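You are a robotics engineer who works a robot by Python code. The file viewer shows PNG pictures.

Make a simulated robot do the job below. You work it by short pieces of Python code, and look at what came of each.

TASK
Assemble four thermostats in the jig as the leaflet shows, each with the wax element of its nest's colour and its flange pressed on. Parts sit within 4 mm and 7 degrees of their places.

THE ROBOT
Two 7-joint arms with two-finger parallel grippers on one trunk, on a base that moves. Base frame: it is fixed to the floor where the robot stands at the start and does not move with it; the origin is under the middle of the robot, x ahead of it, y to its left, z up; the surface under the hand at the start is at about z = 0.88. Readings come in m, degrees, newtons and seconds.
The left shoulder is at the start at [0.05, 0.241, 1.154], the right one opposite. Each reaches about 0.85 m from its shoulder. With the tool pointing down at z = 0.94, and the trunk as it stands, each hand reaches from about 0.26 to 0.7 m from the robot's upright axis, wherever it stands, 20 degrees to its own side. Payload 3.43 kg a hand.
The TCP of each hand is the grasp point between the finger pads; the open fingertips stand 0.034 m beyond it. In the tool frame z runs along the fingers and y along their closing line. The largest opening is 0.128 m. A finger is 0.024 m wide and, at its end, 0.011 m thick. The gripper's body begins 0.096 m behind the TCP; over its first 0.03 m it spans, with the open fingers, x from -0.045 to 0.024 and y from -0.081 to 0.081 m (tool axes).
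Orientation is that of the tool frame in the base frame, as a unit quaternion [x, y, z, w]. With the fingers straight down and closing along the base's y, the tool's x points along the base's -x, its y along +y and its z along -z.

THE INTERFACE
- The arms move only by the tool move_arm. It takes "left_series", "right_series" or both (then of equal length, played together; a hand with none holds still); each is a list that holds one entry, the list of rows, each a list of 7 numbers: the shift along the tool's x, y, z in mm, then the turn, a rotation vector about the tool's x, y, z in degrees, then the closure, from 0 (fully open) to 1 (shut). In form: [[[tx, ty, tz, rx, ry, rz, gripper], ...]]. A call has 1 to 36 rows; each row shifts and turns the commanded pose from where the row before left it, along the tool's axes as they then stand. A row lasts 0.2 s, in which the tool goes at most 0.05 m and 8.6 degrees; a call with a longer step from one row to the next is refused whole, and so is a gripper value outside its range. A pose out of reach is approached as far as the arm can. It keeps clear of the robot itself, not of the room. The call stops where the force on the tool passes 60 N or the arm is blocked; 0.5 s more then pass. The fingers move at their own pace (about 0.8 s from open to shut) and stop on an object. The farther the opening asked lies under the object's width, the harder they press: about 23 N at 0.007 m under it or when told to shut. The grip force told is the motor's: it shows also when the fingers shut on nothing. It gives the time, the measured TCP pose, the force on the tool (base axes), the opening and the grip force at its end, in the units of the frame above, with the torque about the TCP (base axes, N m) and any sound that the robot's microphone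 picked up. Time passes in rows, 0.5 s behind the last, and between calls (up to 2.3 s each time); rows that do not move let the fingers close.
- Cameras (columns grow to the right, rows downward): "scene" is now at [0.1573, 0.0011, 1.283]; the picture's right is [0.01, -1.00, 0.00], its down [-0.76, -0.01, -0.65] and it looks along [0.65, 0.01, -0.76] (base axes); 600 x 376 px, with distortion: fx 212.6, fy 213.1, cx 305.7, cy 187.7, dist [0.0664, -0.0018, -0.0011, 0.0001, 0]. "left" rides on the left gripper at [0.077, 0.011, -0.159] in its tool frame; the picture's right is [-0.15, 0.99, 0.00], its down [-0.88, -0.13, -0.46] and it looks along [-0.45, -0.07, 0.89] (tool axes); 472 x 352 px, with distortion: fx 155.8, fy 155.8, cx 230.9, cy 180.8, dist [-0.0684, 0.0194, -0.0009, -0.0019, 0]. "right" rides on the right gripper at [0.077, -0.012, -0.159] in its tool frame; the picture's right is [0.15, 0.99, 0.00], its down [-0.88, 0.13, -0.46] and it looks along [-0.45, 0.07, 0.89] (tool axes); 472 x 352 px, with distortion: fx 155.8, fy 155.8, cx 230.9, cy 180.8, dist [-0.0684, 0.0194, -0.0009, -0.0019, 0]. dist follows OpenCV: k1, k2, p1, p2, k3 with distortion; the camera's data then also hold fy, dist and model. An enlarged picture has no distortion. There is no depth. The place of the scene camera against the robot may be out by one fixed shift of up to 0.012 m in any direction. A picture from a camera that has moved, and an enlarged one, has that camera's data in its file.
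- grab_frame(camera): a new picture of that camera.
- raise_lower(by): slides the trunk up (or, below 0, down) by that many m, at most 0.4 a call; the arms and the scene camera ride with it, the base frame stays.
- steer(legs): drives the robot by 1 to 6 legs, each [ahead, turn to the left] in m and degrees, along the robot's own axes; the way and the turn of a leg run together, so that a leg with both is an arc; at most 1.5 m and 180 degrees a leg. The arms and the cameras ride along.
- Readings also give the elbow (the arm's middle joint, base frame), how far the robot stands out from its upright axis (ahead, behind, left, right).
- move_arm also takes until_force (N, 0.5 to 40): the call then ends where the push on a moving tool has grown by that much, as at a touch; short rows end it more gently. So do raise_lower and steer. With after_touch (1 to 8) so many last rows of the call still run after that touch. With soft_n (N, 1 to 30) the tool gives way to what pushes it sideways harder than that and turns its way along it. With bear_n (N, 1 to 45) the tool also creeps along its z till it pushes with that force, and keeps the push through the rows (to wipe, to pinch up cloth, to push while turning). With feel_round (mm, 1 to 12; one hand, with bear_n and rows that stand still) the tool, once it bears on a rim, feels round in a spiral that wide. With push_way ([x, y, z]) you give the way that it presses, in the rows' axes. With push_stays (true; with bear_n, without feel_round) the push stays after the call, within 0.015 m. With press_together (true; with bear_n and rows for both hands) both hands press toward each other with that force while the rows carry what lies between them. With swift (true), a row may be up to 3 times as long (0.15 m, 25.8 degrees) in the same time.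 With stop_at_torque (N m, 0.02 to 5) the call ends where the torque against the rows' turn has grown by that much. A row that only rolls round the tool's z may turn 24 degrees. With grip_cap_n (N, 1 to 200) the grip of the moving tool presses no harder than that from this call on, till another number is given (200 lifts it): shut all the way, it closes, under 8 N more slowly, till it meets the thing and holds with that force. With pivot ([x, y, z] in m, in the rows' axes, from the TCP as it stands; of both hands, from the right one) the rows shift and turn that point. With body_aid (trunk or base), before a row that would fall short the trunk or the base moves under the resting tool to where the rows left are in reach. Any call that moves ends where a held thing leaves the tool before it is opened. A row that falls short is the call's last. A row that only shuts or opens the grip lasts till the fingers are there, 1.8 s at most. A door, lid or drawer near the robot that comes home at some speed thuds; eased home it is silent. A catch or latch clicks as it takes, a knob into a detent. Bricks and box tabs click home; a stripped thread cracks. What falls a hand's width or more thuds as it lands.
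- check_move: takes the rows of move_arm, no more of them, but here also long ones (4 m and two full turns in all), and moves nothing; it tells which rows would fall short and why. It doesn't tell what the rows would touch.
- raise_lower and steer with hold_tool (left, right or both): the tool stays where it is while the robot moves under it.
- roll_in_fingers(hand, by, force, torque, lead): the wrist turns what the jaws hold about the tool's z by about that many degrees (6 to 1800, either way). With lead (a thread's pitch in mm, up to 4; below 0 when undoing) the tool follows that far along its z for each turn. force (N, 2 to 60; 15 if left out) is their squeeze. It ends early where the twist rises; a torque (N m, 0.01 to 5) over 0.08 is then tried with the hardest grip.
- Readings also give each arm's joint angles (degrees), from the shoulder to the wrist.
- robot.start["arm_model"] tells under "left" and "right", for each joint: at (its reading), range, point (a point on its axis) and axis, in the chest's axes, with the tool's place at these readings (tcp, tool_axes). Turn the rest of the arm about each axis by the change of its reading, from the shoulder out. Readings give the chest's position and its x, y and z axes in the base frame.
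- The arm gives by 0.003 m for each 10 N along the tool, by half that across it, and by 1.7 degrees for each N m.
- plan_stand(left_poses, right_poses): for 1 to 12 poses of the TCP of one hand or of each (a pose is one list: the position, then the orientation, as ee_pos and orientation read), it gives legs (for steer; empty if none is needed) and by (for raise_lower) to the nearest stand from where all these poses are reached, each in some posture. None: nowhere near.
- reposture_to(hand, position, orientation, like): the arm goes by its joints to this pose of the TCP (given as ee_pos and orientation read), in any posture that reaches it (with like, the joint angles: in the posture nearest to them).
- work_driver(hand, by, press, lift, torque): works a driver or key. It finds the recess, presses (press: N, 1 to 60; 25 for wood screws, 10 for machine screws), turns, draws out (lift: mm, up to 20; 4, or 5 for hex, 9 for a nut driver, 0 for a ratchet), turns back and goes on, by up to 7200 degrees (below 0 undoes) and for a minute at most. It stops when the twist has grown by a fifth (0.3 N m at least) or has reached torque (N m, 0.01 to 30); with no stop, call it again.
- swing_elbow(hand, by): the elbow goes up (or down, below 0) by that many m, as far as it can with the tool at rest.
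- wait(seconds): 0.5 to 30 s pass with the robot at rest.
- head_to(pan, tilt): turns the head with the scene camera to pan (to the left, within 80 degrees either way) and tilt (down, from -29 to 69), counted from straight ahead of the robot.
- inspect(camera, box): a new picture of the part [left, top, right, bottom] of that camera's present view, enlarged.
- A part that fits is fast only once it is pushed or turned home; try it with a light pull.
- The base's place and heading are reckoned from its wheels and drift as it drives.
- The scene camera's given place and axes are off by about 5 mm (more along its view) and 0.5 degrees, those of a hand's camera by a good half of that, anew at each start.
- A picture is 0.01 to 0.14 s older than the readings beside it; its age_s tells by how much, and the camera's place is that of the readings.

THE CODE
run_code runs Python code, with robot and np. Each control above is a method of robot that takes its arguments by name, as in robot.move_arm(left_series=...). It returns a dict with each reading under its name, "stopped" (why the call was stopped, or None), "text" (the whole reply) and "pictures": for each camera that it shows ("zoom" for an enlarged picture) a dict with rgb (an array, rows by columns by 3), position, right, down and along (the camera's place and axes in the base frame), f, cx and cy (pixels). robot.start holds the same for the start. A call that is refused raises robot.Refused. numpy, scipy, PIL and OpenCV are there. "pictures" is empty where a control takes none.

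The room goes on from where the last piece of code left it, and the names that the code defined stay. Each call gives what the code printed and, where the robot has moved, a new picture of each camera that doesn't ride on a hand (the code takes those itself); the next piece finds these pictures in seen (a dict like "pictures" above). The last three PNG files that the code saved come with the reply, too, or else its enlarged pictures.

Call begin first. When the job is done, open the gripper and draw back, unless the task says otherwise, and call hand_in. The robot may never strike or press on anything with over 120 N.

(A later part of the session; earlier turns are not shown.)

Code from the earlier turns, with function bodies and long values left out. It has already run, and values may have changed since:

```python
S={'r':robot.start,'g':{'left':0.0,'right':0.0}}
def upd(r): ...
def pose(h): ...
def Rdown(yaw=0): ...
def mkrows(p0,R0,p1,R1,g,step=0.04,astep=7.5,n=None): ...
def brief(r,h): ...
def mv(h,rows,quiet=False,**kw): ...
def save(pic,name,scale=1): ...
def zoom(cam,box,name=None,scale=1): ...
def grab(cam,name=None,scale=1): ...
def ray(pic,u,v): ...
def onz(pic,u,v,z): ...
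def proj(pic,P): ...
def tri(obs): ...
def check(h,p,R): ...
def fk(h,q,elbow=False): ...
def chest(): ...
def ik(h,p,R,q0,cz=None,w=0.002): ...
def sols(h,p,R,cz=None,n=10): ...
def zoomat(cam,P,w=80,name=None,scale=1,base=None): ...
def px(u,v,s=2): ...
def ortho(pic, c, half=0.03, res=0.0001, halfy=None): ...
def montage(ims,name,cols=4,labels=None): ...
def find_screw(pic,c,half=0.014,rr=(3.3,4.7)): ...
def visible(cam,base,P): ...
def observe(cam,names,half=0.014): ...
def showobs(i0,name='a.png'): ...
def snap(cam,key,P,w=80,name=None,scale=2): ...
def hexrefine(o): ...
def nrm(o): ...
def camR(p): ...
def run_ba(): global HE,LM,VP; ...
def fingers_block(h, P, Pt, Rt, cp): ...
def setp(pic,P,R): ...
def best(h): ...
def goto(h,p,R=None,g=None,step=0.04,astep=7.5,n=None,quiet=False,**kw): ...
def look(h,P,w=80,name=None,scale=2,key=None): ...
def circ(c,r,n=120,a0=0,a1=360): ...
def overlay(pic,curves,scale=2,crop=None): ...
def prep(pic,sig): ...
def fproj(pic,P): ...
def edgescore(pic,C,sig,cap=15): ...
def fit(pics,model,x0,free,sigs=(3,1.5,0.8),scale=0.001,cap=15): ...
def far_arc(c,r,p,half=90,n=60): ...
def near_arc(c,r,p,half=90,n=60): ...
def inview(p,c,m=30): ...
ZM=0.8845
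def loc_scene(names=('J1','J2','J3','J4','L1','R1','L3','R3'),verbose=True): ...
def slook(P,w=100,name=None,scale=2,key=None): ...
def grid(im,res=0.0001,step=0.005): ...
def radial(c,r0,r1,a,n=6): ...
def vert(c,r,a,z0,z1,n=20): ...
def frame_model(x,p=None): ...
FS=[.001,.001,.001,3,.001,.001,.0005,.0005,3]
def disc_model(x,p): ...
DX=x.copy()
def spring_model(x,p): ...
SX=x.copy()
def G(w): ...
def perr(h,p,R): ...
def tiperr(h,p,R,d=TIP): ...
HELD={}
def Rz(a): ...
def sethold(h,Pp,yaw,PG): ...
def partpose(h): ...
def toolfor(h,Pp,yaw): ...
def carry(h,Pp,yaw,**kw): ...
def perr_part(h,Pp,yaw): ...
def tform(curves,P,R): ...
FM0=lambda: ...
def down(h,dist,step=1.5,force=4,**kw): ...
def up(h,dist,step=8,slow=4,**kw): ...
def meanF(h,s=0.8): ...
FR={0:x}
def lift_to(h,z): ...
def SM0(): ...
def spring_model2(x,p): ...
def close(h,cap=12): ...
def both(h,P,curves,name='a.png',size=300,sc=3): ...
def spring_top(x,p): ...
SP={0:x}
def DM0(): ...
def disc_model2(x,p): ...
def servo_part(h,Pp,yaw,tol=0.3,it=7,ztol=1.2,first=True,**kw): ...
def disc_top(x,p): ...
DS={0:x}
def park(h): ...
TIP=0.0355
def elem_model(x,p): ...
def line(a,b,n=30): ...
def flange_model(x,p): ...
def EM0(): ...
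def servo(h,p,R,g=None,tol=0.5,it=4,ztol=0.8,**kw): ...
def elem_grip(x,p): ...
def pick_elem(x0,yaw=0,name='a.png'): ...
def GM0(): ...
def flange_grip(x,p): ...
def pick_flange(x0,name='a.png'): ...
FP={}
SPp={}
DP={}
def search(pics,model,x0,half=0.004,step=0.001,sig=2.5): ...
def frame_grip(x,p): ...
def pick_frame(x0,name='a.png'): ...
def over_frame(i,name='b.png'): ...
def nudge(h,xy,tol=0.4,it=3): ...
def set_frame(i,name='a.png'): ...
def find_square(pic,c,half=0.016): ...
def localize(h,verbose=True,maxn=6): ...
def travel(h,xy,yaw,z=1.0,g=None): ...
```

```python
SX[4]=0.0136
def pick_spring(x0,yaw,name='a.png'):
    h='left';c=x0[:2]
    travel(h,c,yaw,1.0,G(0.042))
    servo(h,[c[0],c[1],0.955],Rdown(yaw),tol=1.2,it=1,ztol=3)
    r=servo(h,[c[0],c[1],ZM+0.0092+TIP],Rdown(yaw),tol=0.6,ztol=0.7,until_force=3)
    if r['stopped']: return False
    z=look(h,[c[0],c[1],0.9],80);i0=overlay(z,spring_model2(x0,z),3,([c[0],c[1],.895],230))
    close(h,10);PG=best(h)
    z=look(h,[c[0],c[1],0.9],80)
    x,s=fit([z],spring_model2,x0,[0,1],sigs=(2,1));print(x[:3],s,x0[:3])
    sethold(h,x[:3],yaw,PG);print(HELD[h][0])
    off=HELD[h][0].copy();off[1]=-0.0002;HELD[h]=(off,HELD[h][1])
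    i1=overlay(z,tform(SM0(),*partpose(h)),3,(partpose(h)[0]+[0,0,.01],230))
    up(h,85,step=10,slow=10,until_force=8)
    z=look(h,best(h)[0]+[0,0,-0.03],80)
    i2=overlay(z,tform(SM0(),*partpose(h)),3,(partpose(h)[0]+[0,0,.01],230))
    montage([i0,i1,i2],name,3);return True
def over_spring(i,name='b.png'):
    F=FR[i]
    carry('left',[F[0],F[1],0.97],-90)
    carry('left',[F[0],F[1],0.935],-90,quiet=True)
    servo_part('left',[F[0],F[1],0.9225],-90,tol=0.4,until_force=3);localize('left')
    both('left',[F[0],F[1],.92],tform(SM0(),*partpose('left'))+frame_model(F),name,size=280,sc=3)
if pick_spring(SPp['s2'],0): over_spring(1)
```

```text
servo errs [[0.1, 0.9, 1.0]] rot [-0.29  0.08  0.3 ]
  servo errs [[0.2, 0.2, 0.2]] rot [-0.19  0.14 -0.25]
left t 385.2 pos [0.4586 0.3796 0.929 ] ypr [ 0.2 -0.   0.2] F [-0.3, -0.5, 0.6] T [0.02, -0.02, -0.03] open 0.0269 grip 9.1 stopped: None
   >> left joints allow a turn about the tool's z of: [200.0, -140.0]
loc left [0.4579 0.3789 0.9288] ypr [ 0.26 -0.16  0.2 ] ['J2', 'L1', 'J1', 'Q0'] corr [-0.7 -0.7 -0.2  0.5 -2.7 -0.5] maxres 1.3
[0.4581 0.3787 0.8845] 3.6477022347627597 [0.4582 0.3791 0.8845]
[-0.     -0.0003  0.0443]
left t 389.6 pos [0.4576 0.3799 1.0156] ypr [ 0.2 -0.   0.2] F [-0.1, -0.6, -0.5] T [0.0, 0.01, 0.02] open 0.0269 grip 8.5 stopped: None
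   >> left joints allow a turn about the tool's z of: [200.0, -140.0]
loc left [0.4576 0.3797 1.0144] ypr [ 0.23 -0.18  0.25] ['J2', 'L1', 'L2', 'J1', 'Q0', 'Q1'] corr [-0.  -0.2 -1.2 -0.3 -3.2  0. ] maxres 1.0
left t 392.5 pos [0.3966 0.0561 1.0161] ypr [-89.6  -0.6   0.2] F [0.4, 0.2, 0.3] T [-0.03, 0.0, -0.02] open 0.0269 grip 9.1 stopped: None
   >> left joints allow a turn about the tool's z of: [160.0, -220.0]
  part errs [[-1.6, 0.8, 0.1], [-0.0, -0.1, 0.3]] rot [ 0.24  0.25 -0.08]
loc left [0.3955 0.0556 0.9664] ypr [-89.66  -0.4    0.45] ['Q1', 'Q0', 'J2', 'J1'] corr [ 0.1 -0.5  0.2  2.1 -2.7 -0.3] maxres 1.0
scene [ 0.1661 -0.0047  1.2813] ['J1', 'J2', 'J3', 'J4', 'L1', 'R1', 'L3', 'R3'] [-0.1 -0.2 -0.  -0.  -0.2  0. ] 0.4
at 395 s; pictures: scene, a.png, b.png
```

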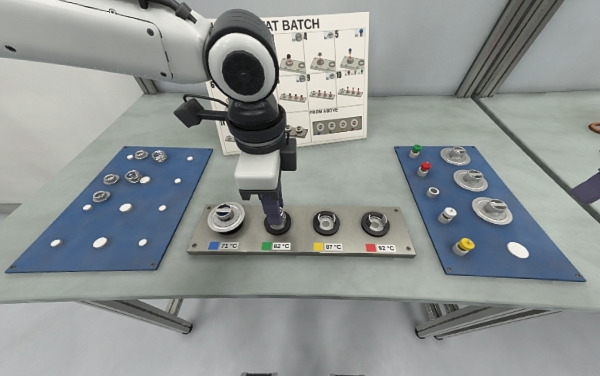

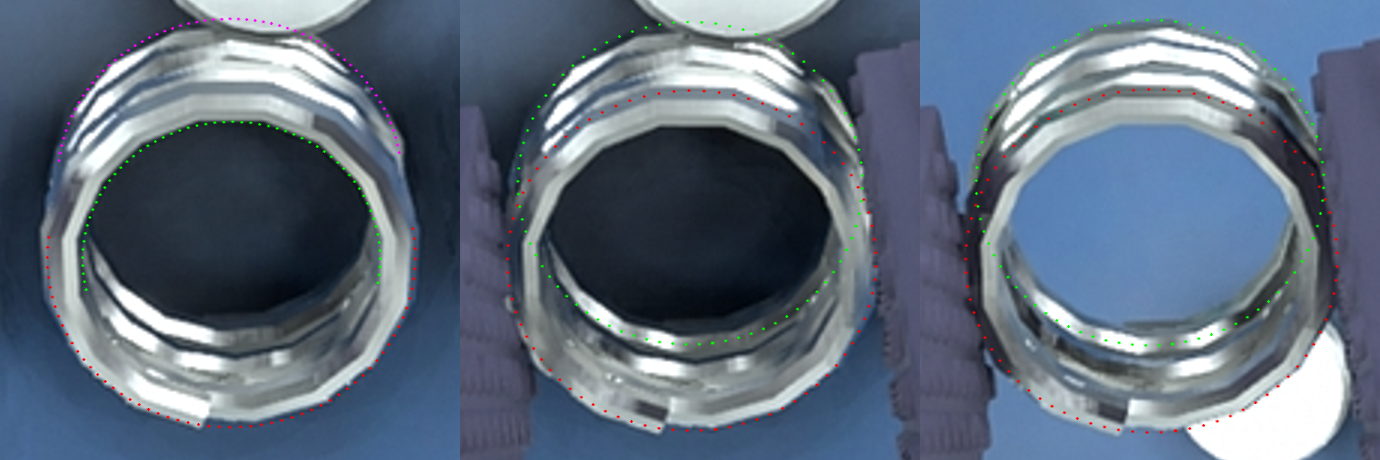

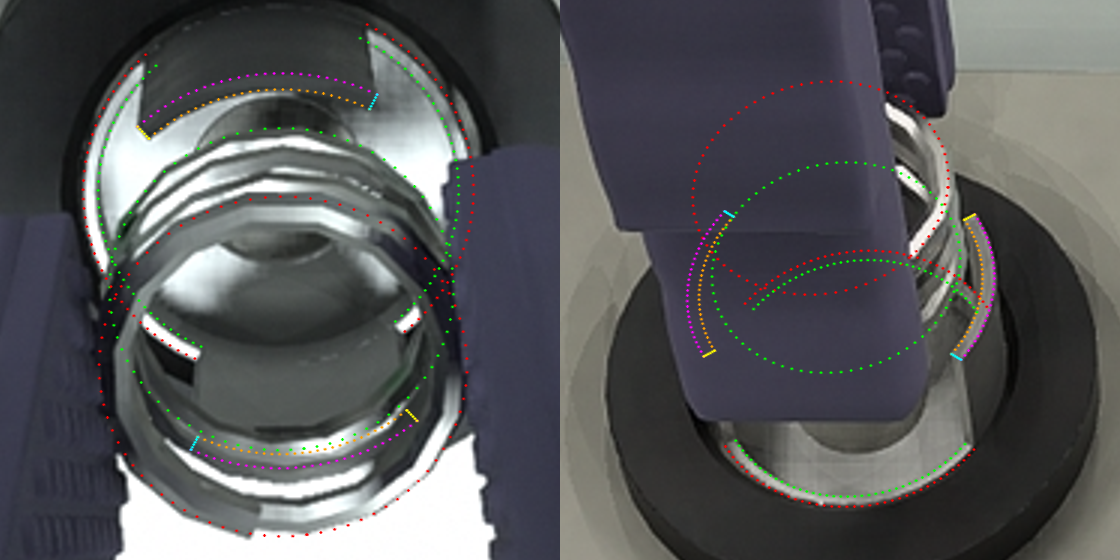

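```python
def set_spring(i,name='a.png'):
    F=FR[i]
    r=down('left',7,force=3,quiet=True);localize('left',False);print(partpose('left')[0],r['stopped'])
    if not r['stopped']: r=servo_part('left',[F[0],F[1],0.9025],-90,tol=0.45,until_force=3)
    if not r['stopped']: r=down('left',10,force=3)
    localize('left');P=partpose('left')[0];print(P)
    if abs(P[2]-0.8955)>0.0013:
        print('NOT SEATED');both('left',[F[0],F[1],.91],tform(SM0(),*partpose('left'))+frame_model(F),name);return False
    nudge('left',F[:2],tol=0.6,it=2)
    mv('left',[[0,0,0,0,0,0,G(0.038)]],quiet=True)
    up('left',35,quiet=True)
    z=look('left',[F[0],F[1],.91],80)
    lift_to('left',1.0)
    goto('left',[F[0]+0.01,F[1]+0.03,1.01],Rdown(-30),g=G(0.06),quiet=True)
    z1=look('left',[F[0],F[1],.91],80);z2=slook([F[0],F[1],.91],100)
    x,s=fit([z,z1,z2],spring_top,[F[0],F[1],.8953]+list(SX[3:]),[0,1],sigs=(2,1));print('spring',x[:3],s)
    F2,s=fit([z,z1,z2],frame_model,F,[0,1,3],sigs=(1.5,.8),scale=FS);print('frame',F2[:4],s)
    SP[i]=x;FR[i]=F2
    montage([overlay(p,tform(SM0()[:1],x[:3],Rz(0))+frame_model(F2)[:2]+frame_model(F2)[6:8],3,(np.array([F[0],F[1],.91]),230)) for p in (z,z1,z2)],name,3);return True
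set_spring(1)
```

```text
[0.3955 0.0555 0.9148] None
  part errs [[0.1, 0.6, -0.2], [0.3, -0.3, 0.7]] rot [ 0.19 -0.27 -0.11]
left t 399.1 pos [0.3944 0.0562 0.94  ] ypr [-89.5  -0.3  -0. ] F [0.1, 0.5, -1.0] T [0.0, -0.02, 0.0] open 0.0269 grip 8.7 stopped: stopped in row 6 (left hand): the force on the tool changed by as much as was asked; the commanded pose now lies on the row's line, as far along as the tool got
   >> left joints allow a turn about the tool's z of: [160.0, -210.0] | stopped in row 6 (left hand): the force on the tool changed by as much as was asked; the commanded pose now lies on the row's line, as far along as the tool got
loc left [0.3946 0.0556 0.9406] ypr [-89.62  -0.41  -0.03] ['Q1', 'Q0', 'J1'] corr [ 0.2 -0.6  0.6  0.5 -1.6  1.8] maxres 0.6
[0.3944 0.0552 0.8963]
after nudge [0.3953 0.0552 0.8962] [-0.2, -0.1, -0.1]
loc left [0.3964 0.0538 0.9746] ypr [-89.62  -0.31   0.02] ['Q1', 'Q0', 'J2', 'J1'] corr [1.3 0.6 0.1 1.  1.6 1.8] maxres 1.6
loc left [0.4043 0.0845 1.0091] ypr [-29.82  -0.02   0.44] ['Q1', 'Q0', 'Q2', 'J2', 'J1', 'L1'] corr [ 1.7 -0.3 -0.8  0.6 -0.5  2.9] maxres 0.6
scene [ 0.1661 -0.0047  1.2806] ['J1', 'J2', 'J3', 'J4', 'L1', 'R1', 'L3', 'R3'] [-0.1 -0.1 -0.   0.  -0.2 -0.1] 0.5
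spring [0.395  0.0549 0.8953] 7.710546374898915
frame [0.3956 0.0551 0.8943 0.1317] 53.90083137764672
at 404 s; pictures: scene, a.png
```

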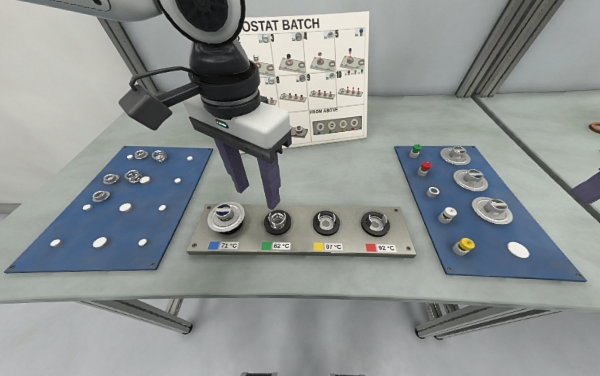

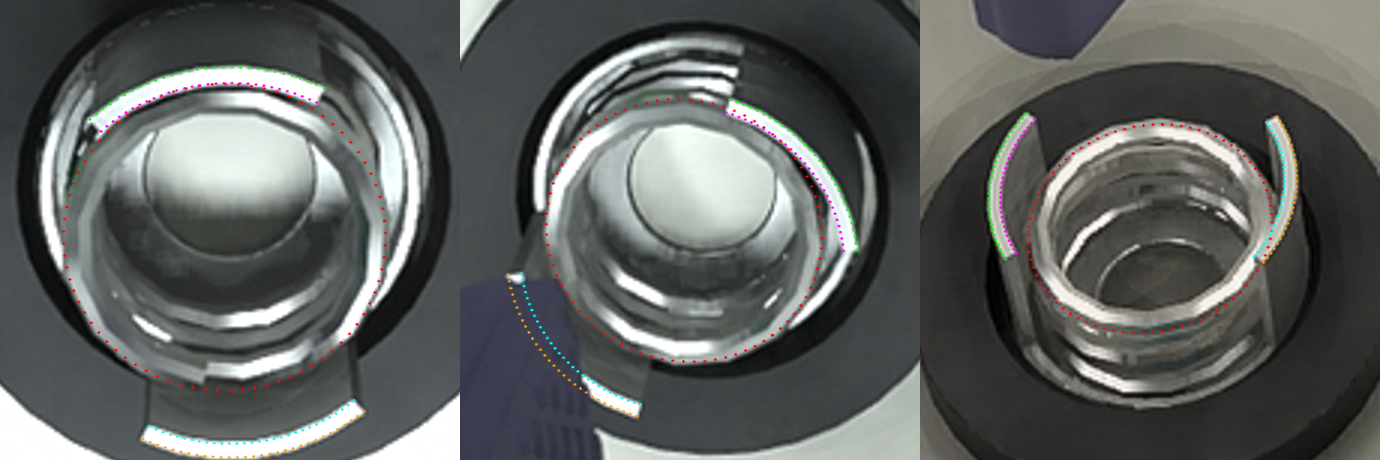

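```python
if pick_spring(SPp['s3'],-90): over_spring(2)
```

```text
servo errs [[-0.4, 2.6, -0.1], [-0.4, 0.2, -0.1]] rot [0.36 0.2  0.24]
  servo errs [[0.1, -1.4, 0.5], [0.3, -0.8, -0.1], [0.3, 0.4, -0.6]] rot [-0.17  0.23 -0.27]
left t 412.7 pos [0.5208 0.4098 0.93  ] ypr [-89.7   0.1  -0.2] F [0.5, -0.6, -1.1] T [0.02, 0.03, -0.03] open 0.0277 grip 8.4 stopped: None
   >> left joints allow a turn about the tool's z of: [100.0, -240.0]
loc left [0.5217 0.4101 0.9299] ypr [-89.76   0.09  -0.34] ['L4', 'L2'] corr [ 0.9  0.3 -0.1  1.7  0.2  1.5] maxres 0.4
[0.5215 0.4115 0.8845] 3.123301058776008 [0.5216 0.4111 0.8845]
[0.0014 0.0001 0.0454]
left t 417.1 pos [0.5196 0.4117 1.0172] ypr [-89.7   0.2  -0.2] F [-0.1, -0.2, -0.4] T [0.01, 0.02, 0.01] open 0.0277 grip 9.0 stopped: None
   >> left joints allow a turn about the tool's z of: [100.0, -250.0]
loc left [0.5197 0.4103 1.0158] ypr [-89.74   0.1   -0.2 ] ['L4', 'L2', 'L1'] corr [ 0.1 -1.4 -1.4  0.7 -1.1  1.1] maxres 1.9
left t 420.0 pos [ 0.397  -0.044   1.0144] ypr [-89.7   0.2  -0.2] F [1.2, -0.4, -0.1] T [-0.04, -0.03, -0.01] open 0.0277 grip 8.7 stopped: None
   >> left joints allow a turn about the tool's z of: [160.0, -210.0]
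  part errs [[0.1, -1.4, 0.1], [-0.4, -0.1, 0.6], [-0.3, 0.3, -0.1], [-0.4, 0.3, -0.5], [-0.5, 0.3, -0.6], [-0.4, 0.3, -0.5], [0.6, -0.4, -0.5], [0.4, -0.7, -0.6]] rot [-0.08  0.07 -0.17]
loc left [ 0.3957 -0.0449  0.9685] ypr [-89.6    0.17  -0.27] ['Q2', 'Q1'] corr [-1.1 -0.7 -0.1  0.5  1.6 -1.4] maxres 0.9
scene [ 0.1662 -0.0047  1.281 ] ['J1', 'J2', 'J3', 'J4', 'L1', 'R1', 'L3', 'R3'] [-0.1 -0.1 -0.1 -0.1  0.  -0. ] 0.3
at 425 s; pictures: scene, a.png, b.png
```

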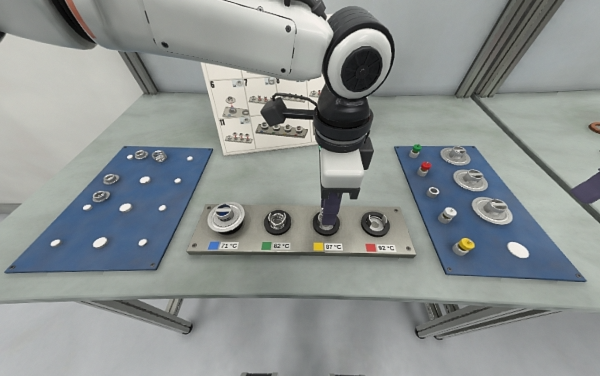

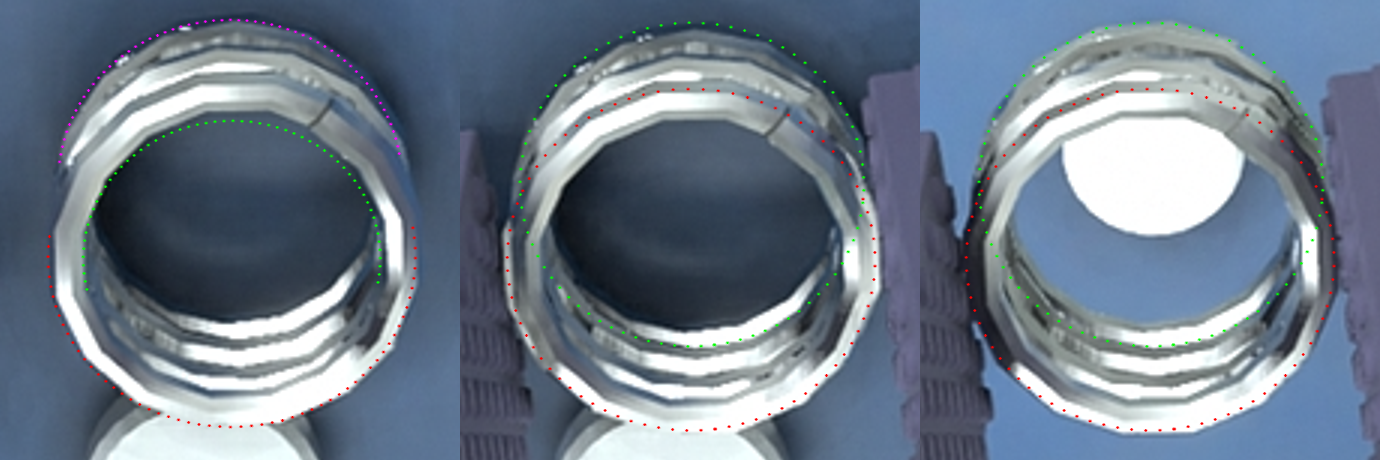

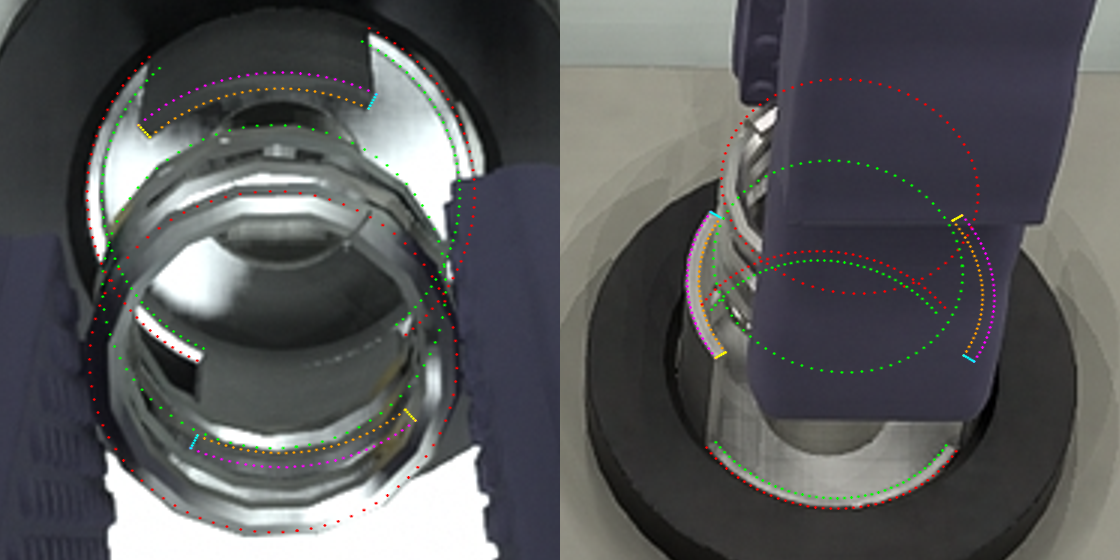

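```python
F=FR[2]
servo_part('left',[F[0],F[1],0.9215],-90,tol=0.5,first=False,it=4,until_force=3)
set_spring(2)
```

```text
part errs [[0.4, -0.7, -1.6], [-0.4, 0.3, 0.2]] rot [-0.05  0.01 -0.09]
[ 0.3955 -0.0447  0.9139] None
  part errs [[0.4, 1.1, -0.0], [-0.5, 0.4, -0.0], [0.6, -1.1, -0.5], [-0.0, -0.7, -0.0], [-1.1, 0.2, 0.7], [-0.3, 0.4, 0.3], [-0.2, 0.4, 0.0]] rot [ 0.22 -0.01  0.23]
left t 432.3 pos [ 0.3944 -0.0449  0.9412] ypr [-89.8   0.   -0.3] F [0.3, 0.9, 0.7] T [0.03, 0.0, 0.0] open 0.0277 grip 8.6 stopped: stopped in row 7 (left hand): the force on the tool changed by as much as was asked; the commanded pose now lies on the row's line, as far along as the tool got
   >> left joints allow a turn about the tool's z of: [170.0, -200.0] | stopped in row 7 (left hand): the force on the tool changed by as much as was asked; the commanded pose now lies on the row's line, as far along as the tool got
loc left [ 0.3957 -0.0453  0.9411] ypr [-89.91  -0.12  -0.35] ['Q2', 'Q1'] corr [ 1.3 -0.4 -0.1  0.5 -2.1  1.2] maxres 1.3
[ 0.3952 -0.044   0.8957]
after nudge [ 0.3952 -0.044   0.8957] [0.3, 0.9, 0.7]
loc left [ 0.3956 -0.0449  0.9756] ypr [-90.02  -0.12  -0.35] ['Q2', 'Q1'] corr [ 0.3 -0.8 -1.   0.5 -2.1  0.4] maxres 0.5
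loc left [ 0.4057 -0.0147  1.0089] ypr [-29.98   0.15  -0.11] ['Q2', 'Q1', 'Q3', 'J3', 'Q0', 'J2'] corr [-0.8 -1.3 -1.   0.9 -1.2 -0.7] maxres 1.3
scene [ 0.1663 -0.0051  1.2818] ['J1', 'J2', 'J3', 'J4', 'L1', 'R1', 'L3', 'R3'] [-0.  -0.3  0.  -0.1 -0.3  0.1] 0.3
spring [ 0.3951 -0.0441  0.8953] 7.915456180920004
frame [ 0.3956 -0.0442  0.8941  0.0575] 55.515789706967034
at 437 s; pictures: scene, a.png
```

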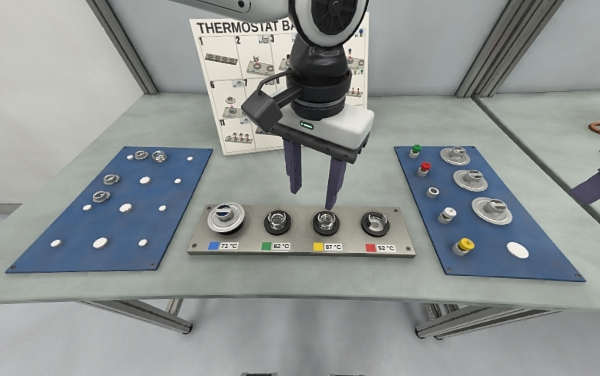

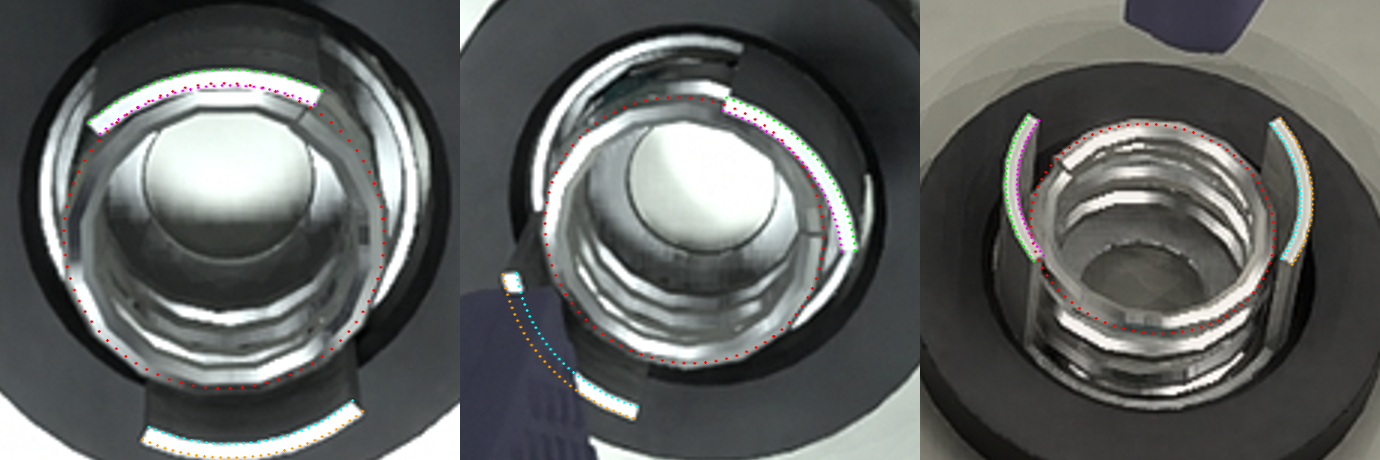

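```python
travel('left',[0.48,0.25],-15,1.01,G(0.042))
if pick_spring(SPp['s4'],0):
    carry('left',[0.47,0.2,0.97],-40,quiet=True)
    over_spring(3);print(S['r']['left_joint angles'])
```

```text
servo errs [[-0.7, -1.0, 0.4], [-0.5, -0.1, 0.4]] rot [-0.17  0.33 -0.02]
  servo errs [[-0.6, 0.6, -0.6], [-0.0, 0.2, -0.2]] rot [-0.28 -0.22  0.04]
left t 446.6 pos [0.5968 0.3858 0.9291] ypr [0.  0.2 0.2] F [-0.1, -0.1, -0.9] T [-0.01, 0.0, -0.01] open 0.0269 grip 9.1 stopped: None
   >> left joints allow a turn about the tool's z of: [180.0, -160.0]
loc left [0.5964 0.3853 0.9291] ypr [-0.06  0.25  0.25] ['L4', 'L3', 'J2'] corr [-0.4 -0.5  0.  -0.4  0.3  1. ] maxres 0.7
[0.5963 0.3852 0.8845] 2.8732157668890776 [0.596  0.3854 0.8845]
[-0.0001 -0.0003  0.0446]
left t 451.1 pos [0.5952 0.387  1.0152] ypr [0.  0.2 0.3] F [0.5, 1.1, -0.7] T [0.02, 0.01, 0.03] open 0.0269 grip 8.6 stopped: None
   >> left joints allow a turn about the tool's z of: [180.0, -170.0]
loc left [0.5956 0.3862 1.0145] ypr [-0.08  0.31  0.16] ['L4', 'L3', 'J2'] corr [ 0.4 -0.8 -0.7  3.2  1.4  1.5] maxres 0.9
left t 455.2 pos [ 0.3904 -0.1485  1.0146] ypr [-90.5   0.5   0.3] F [0.2, 0.3, -1.1] T [-0.04, 0.0, -0.02] open 0.0269 grip 9.4 stopped: None
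   >> left joints allow a turn about the tool's z of: [160.0, -40.0]
  part errs [[-3.6, 0.8, -0.2], [-1.0, -1.4, 0.2], [0.1, -0.3, 0.7]] rot [-0.15  0.01  0.12]
loc left [ 0.3955 -0.1448  0.9664] ypr [-90.18   0.39   0.26] ['Q3', 'Q2'] corr [-0.5 -1.2  0.4 -0.4 -0.2 -1.1] maxres 0.4
scene [ 0.1661 -0.0046  1.2808] ['J1', 'J2', 'J3', 'L1', 'R1', 'L3'] [-0.1  0.1 -0.1  0.2  0.1 -0. ] 0.5
[110.2, -14.8, -104.3, 70.9, 114.9, -79.3, -9.4]
at 458 s; pictures: scene, a.png, b.png
```

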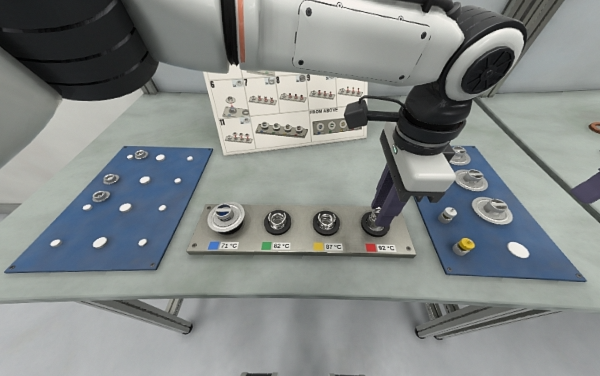

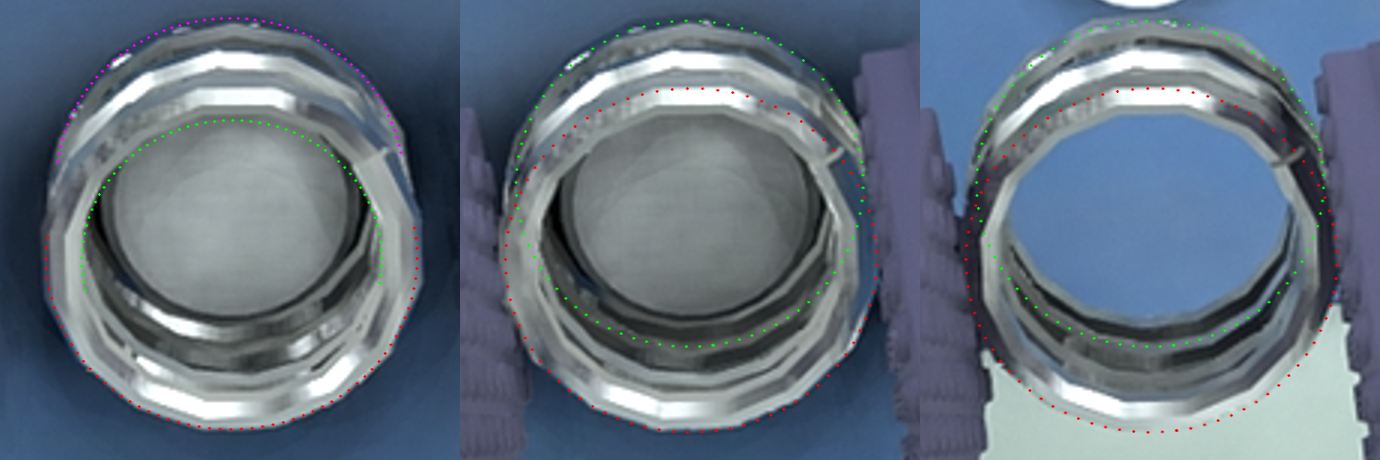

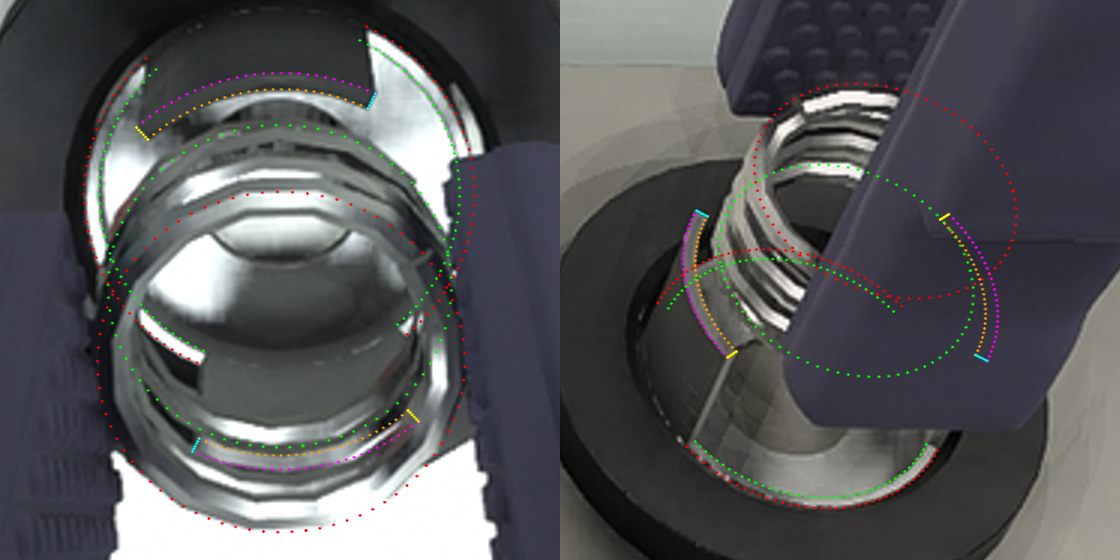

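```python
HELD['left']=(HELD['left'][0]+np.array([0.0003,0,0]),HELD['left'][1])
set_spring(3)
```

```text
[ 0.3961 -0.144   0.9151] None
  part errs [[0.2, -0.3, -0.5]] rot [-0.24  0.    0.09]
left t 462.2 pos [ 0.3947 -0.1447  0.9407] ypr [-90.1   0.3   0.3] F [0.0, -0.3, -0.1] T [0.03, 0.01, 0.0] open 0.0268 grip 8.2 stopped: stopped in row 7 (left hand): the force on the tool changed by as much as was asked; the commanded pose now lies on the row's line, as far along as the tool got
   >> left joints allow a turn about the tool's z of: [160.0, -50.0] | stopped in row 7 (left hand): the force on the tool changed by as much as was asked; the commanded pose now lies on the row's line, as far along as the tool got
loc left [ 0.3952 -0.1453  0.9404] ypr [-90.12   0.32   0.27] ['Q3', 'Q2'] corr [ 0.5 -0.6 -0.3  1.  -0.1  0.7] maxres 0.3
[ 0.3952 -0.1448  0.8958]
after nudge [ 0.3952 -0.1448  0.8958] [0.0, -0.3, -0.1]
loc left [ 0.3961 -0.1455  0.9742] ypr [-90.16   0.35   0.22] ['Q3', 'Q2', 'R3'] corr [-0.2 -0.1 -0.6  1.8  0.5  1.4] maxres 0.5
loc left [ 0.4049 -0.1155  1.0107] ypr [-29.82   0.06   0.38] ['Q3', 'J3', 'Q2', 'R1', 'Q1', 'J2'] corr [-0.4 -0.4 -1.   1.1 -1.  -1.5] maxres 0.9
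scene [ 0.166  -0.0045  1.281 ] ['J1', 'J2', 'J3', 'J4', 'L1', 'R1', 'L3'] [-0.2  0.  -0.1  0.3  0.3 -0.1] 0.4
spring [ 0.3961 -0.1444  0.8953] 8.196904812722103
frame [ 0.3967 -0.1447  0.8943 -0.5131] 55.63938268968955
at 467 s; pictures: scene, a.png
```

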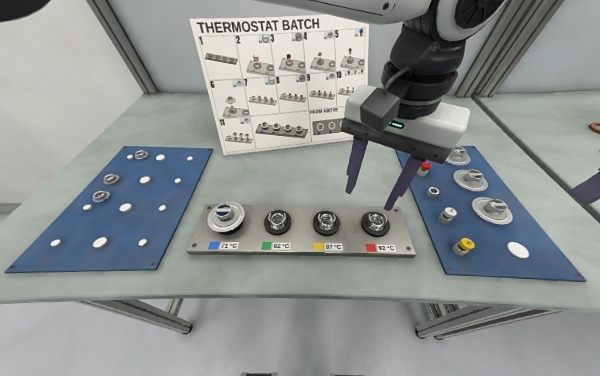

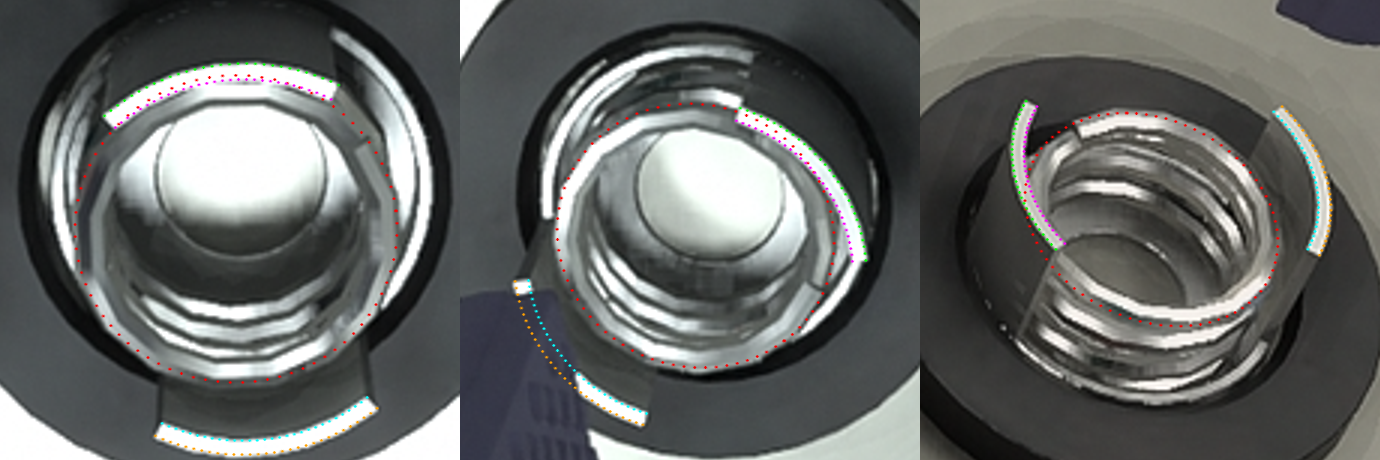

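```python
def pick_disc(x0,yaw,name='a.png'):
    h='left';c=x0[:2]
    travel(h,c,yaw,1.0,G(0.036))
    servo(h,[c[0],c[1],0.945],Rdown(yaw),tol=1.2,it=1,ztol=3)
    r=servo(h,[c[0],c[1],ZM+0.0062+TIP],Rdown(yaw),tol=0.5,ztol=0.6,it=5,until_force=3)
    if r['stopped']: return False
    for k in range(4):
        z=look(h,[c[0],c[1],0.89],80)
        x1,s=fit([z],disc_top,x0,[0,1],sigs=(2,1));P,R=best(h)
        off=R.inv().apply(np.r_[x1[:2],ZM+0.006]-P)*1000;print('  in hand',off.round(2))
        if abs(off[0])<0.5 and abs(off[1])<1 and abs(off[2]-35.3)<0.9: break
        mv(h,[[float(off[0]*0.7),float(off[1]*0.7),float((off[2]-35.3)*0.7),0,0,0,S['g'][h]]],quiet=True,until_force=3);localize(h,False)
    z=look(h,[c[0],c[1],0.89],80)
    i0=overlay(z,disc_top(x1,z),3,([c[0],c[1],.89],230))
    close(h,10);PG=best(h)
    z=look(h,[c[0],c[1],0.89],80)
    x,s=fit([z],disc_model2,x1,[0,1],sigs=(2,1));print(x[:3],s,x0[:3])
    sethold(h,x[:3],yaw,PG);print(HELD[h][0])
    i1=overlay(z,tform(DM0(),*partpose(h)),3,(partpose(h)[0]+[0,0,.006],230))
    up(h,85,step=10,slow=10,until_force=8)
    z=look(h,best(h)[0]+[0,0,-0.03],80)
    i2=overlay(z,tform(DM0(),*partpose(h)),3,(partpose(h)[0]+[0,0,.006],230))
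    montage([i0,i1,i2],name,3);return True
def dtarget(i): return 0.65*FR[i][:2]+0.35*SP[i][:2]
def over_disc(i,name='b.png'):
    F=FR[i];T=dtarget(i);yaw=-90+F[3]
    carry('left',[T[0],T[1],0.97],yaw)
    carry('left',[T[0],T[1],0.935],yaw,quiet=True)
    servo_part('left',[T[0],T[1],0.9205],yaw,tol=0.4,until_force=3);localize('left')
    both('left',[F[0],F[1],.92],tform(DM0(),*partpose('left'))+frame_model(F),name,size=280,sc=3)
travel('left',[0.42,0.2],-15,1.01,G(0.036))
if pick_disc(DP['d2'],0): over_disc(1)
```

```text
servo errs [[-2.7, -0.5, -1.2], [-0.0, -0.3, -0.1]] rot [0.19 0.24 0.42]
  servo errs [[0.4, 0.7, 1.2], [0.3, 0.3, -0.0]] rot [-0.36  0.21 -0.06]
  in hand [-0.95  0.41 35.75]
  in hand [ 0.03 -0.65 35.89]
left t 477.2 pos [0.465  0.4513 0.9269] ypr [0.1 0.2 0.3] F [0.5, -0.1, 0.2] T [-0.02, -0.01, -0.03] open 0.0196 grip 8.3 stopped: None
   >> left joints allow a turn about the tool's z of: [190.0, -150.0]
loc left [0.4651 0.4512 0.9265] ypr [0.1 0.2 0.3] ['L1', 'J2'] corr [ 0.1 -0.1 -0.4  0.8 -0.6  0.2] maxres 0.4
[0.4647 0.4511 0.8845] 4.029757122554001 [0.4645 0.451  0.8845]
[ 0.0002 -0.0003  0.042 ]
left t 481.6 pos [0.4629 0.4504 1.0105] ypr [0.1 0.2 0.3] F [0.7, 0.0, 0.0] T [0.02, 0.01, 0.03] open 0.0196 grip 8.8 stopped: None
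   >> left joints allow a turn about the tool's z of: [190.0, -150.0]
loc left [0.4644 0.4504 1.0114] ypr [0.04 0.17 0.29] ['L2', 'L1', 'J2', 'J1', 'Q0'] corr [ 1.5  0.   0.9  0.9 -1.   1.3] maxres 1.4
left t 484.5 pos [0.3968 0.0543 1.0126] ypr [-89.8   0.1   0.2] F [0.2, -0.7, 0.0] T [0.0, -0.02, 0.0] open 0.0196 grip 9.0 stopped: None
   >> left joints allow a turn about the tool's z of: [160.0, -220.0]
  part errs [[-2.4, 1.5, -1.3], [-1.0, 0.6, 0.5], [0.5, 0.3, 0.0], [0.5, 0.3, -0.1], [-0.6, -0.6, -0.1], [0.3, 0.1, 0.2]] rot [ 0.06  0.33 -0.16]
loc left [0.3949 0.0546 0.9623] ypr [-89.6    0.13   0.63] ['Q1', 'Q0', 'J2', 'J1'] corr [ 0.5  0.3  0.3  1.8  1.  -1.2] maxres 1.7
scene [ 0.1661 -0.0048  1.2819] ['J1', 'J2', 'J3', 'J4', 'L1', 'R1', 'L3', 'R3'] [-0.1 -0.1 -0.1  0.  -0.1 -0.1] 0.4
at 488 s; pictures: scene, a.png, b.png
```

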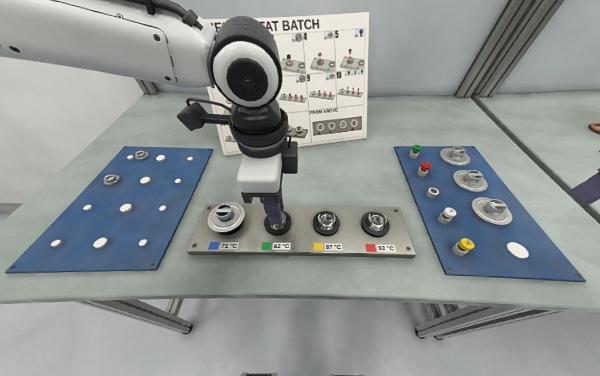

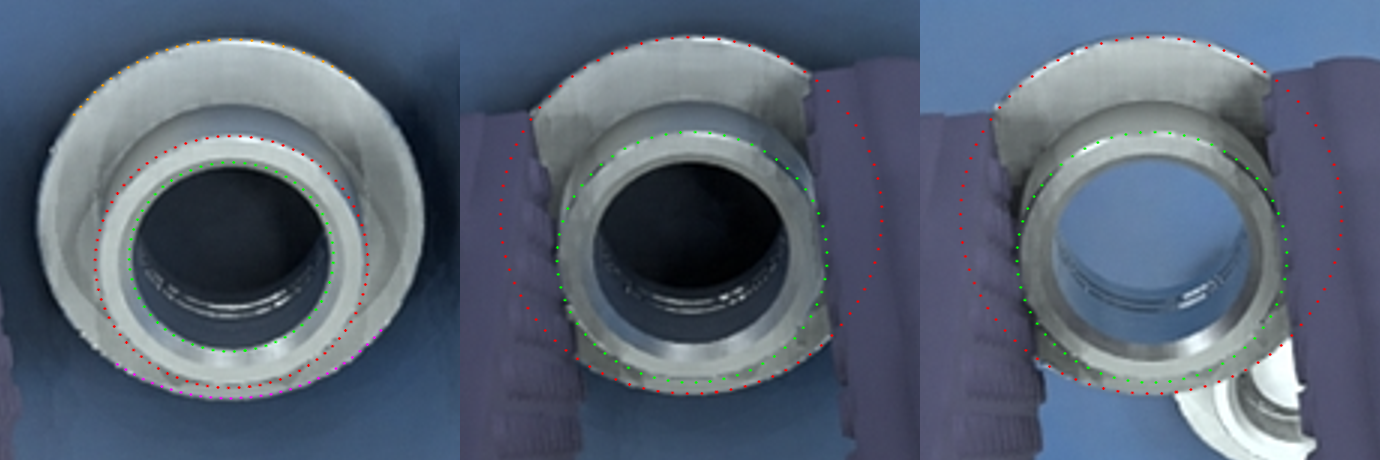

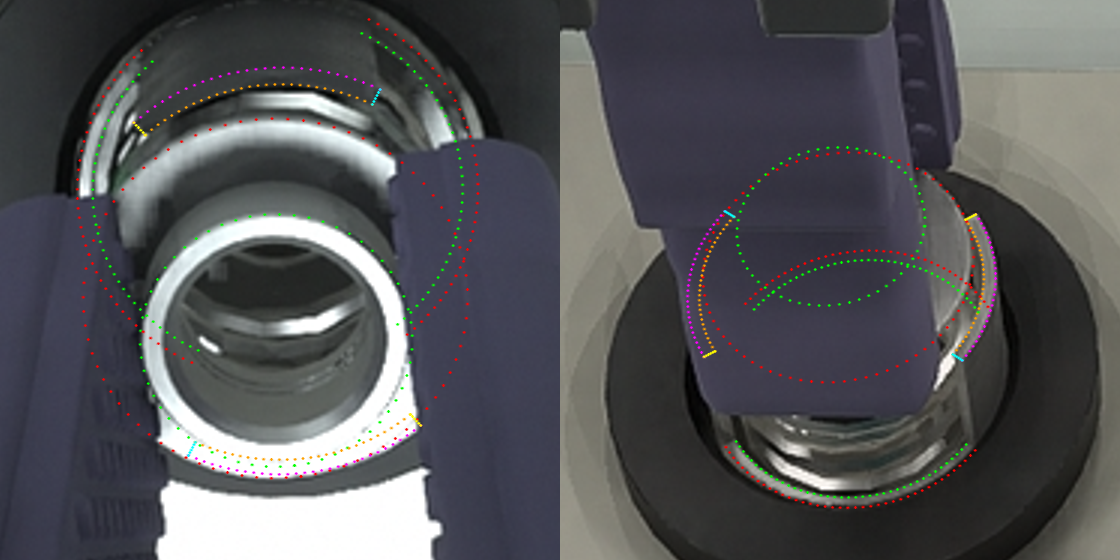

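```python
def set_disc(i,name='a.png'):
    F=FR[i];T=dtarget(i);yaw=-90+F[3]
    r=down('left',5.5,force=2.5,quiet=True);localize('left',False);print(partpose('left')[0],r['stopped'])
    if not r['stopped']: r=servo_part('left',[T[0],T[1],0.9145],yaw,first=False,tol=0.45,it=5,until_force=3)
    if not r['stopped']: r=down('left',7,force=2.5)
    localize('left');P=partpose('left')[0];print(P)
    if abs(P[2]-0.9103)>0.0012:
        print('NOT SEATED');both('left',[F[0],F[1],.915],tform(DM0(),*partpose('left'))+frame_model(F),name);return False
    return rel_disc(i,name)
def rel_disc(i,name='a.png'):
    F=FR[i];T=dtarget(i)
    mv('left',[[0,0,0,0,0,0,G(0.030)]],quiet=True)
    up('left',35,quiet=True)
    z=look('left',[F[0],F[1],.915],80)
    lift_to('left',1.0)
    goto('left',[F[0]+0.01,F[1]+0.03,1.01],Rdown(-30),g=G(0.07),quiet=True)
    z1=look('left',[F[0],F[1],.915],80);z2=slook([F[0],F[1],.915],100)
    x,s=fit([z,z1,z2],disc_top,[T[0],T[1],.9105]+list(DX[3:]),[0,1,2],sigs=(1.5,.8));print('disc',x[:3],s)
    F2,s=fit([z,z1,z2],frame_model,F,[0,1,3],sigs=(1.5,.8),scale=FS);print('frame',F2[:4],s)
    DS[i]=x;FR[i]=F2
    montage([overlay(p,disc_top(x,p)+frame_model(F2)[:2]+frame_model(F2)[6:8],3,(np.array([F[0],F[1],.912]),230)) for p in (z,z1,z2)],name,3);return True
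set_disc(1)
```

```text
[0.3957 0.0556 0.9156] None
  part errs [[-0.3, -0.6, -1.1], [0.1, -0.4, -0.2]] rot [ 0.14  0.36 -0.15]
left t 491.4 pos [0.3946 0.0541 0.9523] ypr [-89.7   0.1   0.7] F [0.2, -0.3, 0.4] T [-0.01, -0.02, 0.02] open 0.0196 grip 9.0 stopped: stopped in row 4 (left hand): the force on the tool changed by as much as was asked; the commanded pose now lies on the row's line, as far along as the tool got
   >> left joints allow a turn about the tool's z of: [160.0, -210.0] | stopped in row 4 (left hand): the force on the tool changed by as much as was asked; the commanded pose now lies on the row's line, as far along as the tool got
loc left [0.3946 0.0543 0.9521] ypr [-89.66   0.12   0.66] ['Q1', 'Q0', 'J2', 'J1'] corr [ 0.   0.2 -0.2  1.2  0.7 -0.3] maxres 1.7
[0.3948 0.0546 0.9101]
loc left [0.3945 0.0535 0.9879] ypr [-89.61  -0.04   0.65] ['Q1', 'Q0', 'J2', 'J1'] corr [ 0.9 -0.3 -0.1  1.5 -2.1 -1.3] maxres 1.1
loc left [0.4073 0.0856 1.0117] ypr [-29.72   0.18  -0.11] ['Q1', 'Q0', 'J2', 'Q2', 'J1', 'L1'] corr [ 0.8  0.3 -1.2  0.9 -0.8 -1.4] maxres 0.6
scene [ 0.1662 -0.0048  1.282 ] ['J1', 'J2', 'J3', 'J4', 'L1', 'R1', 'L3', 'R3'] [ 0.1 -0.  -0.  -0.2 -0.1 -0.2] 0.4
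disc [0.3947 0.0549 0.9107] 17.279521986023525
frame [0.3956 0.0551 0.8943 0.0708] 50.3736775067861
at 496 s; pictures: scene, a.png
```

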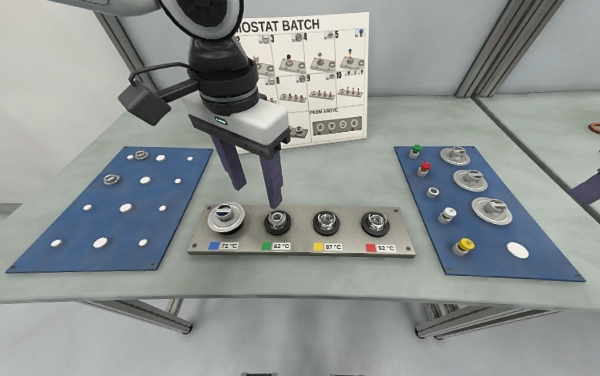

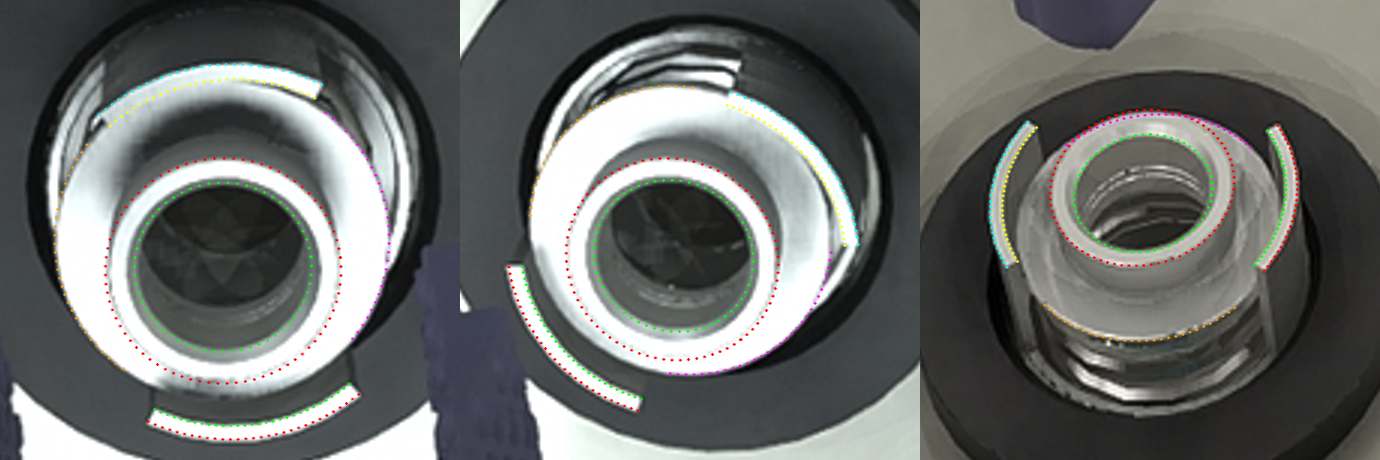

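```python
if pick_disc(DP['d3'],0): over_disc(2)
```

```text
servo errs [[-1.5, -1.0, 3.5], [0.6, 0.3, 0.1]] rot [-0.25  0.37 -0.13]
  servo errs [[0.8, 0.6, -0.4], [0.7, -0.4, -0.6], [-0.6, -0.3, -0.4], [-0.7, -0.3, -0.5], [0.7, 0.4, 0.3], [0.3, 0.6, 0.3]] rot [ 0.23 -0.38 -0.11]
  in hand [-0.14  0.28 35.39]
left t 507.1 pos [0.5155 0.4604 0.9258] ypr [ 0.1  0.3 -0.2] F [0.0, -1.0, -0.6] T [0.02, 0.0, -0.01] open 0.0181 grip 9.2 stopped: None
   >> left joints allow a turn about the tool's z of: [180.0, -160.0]
loc left [0.5156 0.46   0.9258] ypr [ 0.11  0.38 -0.23] ['J2'] corr [ 0.1 -0.4  0.   0.1  0.7  0. ] maxres 0.2
[0.5156 0.4598 0.8845] 3.764233520785751 [0.5157 0.4605 0.8845]
[-0.0002 -0.0001  0.0413]
left t 511.5 pos [0.5153 0.4605 1.0114] ypr [ 0.1  0.3 -0.2] F [-1.6, 0.1, -0.1] T [0.04, -0.03, 0.01] open 0.0181 grip 9.2 stopped: None
   >> left joints allow a turn about the tool's z of: [180.0, -160.0]
loc left [0.5154 0.4614 1.0114] ypr [ 0.11  0.21 -0.29] ['L3', 'J2', 'L1', 'J1', 'Q0'] corr [ 0.1  0.9 -0.   1.  -2.4  0.1] maxres 1.2
left t 514.6 pos [ 0.3971 -0.0458  1.0058] ypr [-89.8   0.7  -0.7] F [1.0, -0.2, 0.3] T [-0.02, -0.01, 0.02] open 0.0181 grip 8.6 stopped: None
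   >> left joints allow a turn about the tool's z of: [160.0, -210.0]
  part errs [[-0.9, -0.3, -0.0], [0.3, 0.4, 0.4], [0.5, -0.3, -0.6], [0.5, -0.5, -0.7], [0.4, -0.4, -0.0], [0.5, -0.3, 0.2], [-0.6, 0.6, 0.2], [0.6, 0.9, -0.7]] rot [0.23 0.21 0.16]
loc left [ 0.395  -0.0449  0.9625] ypr [-89.99   0.16  -0.02] ['Q2', 'Q1'] corr [-0.1 -1.   0.2  0.3 -0.1 -0.1] maxres 0.3
scene [ 0.1662 -0.0048  1.2819] ['J1', 'J2', 'J3', 'J4', 'L1', 'R1', 'L3', 'R3'] [ 0.1 -0.2 -0.1 -0.1 -0.2 -0. ] 0.4
at 520 s; pictures: scene, a.png, b.png
```

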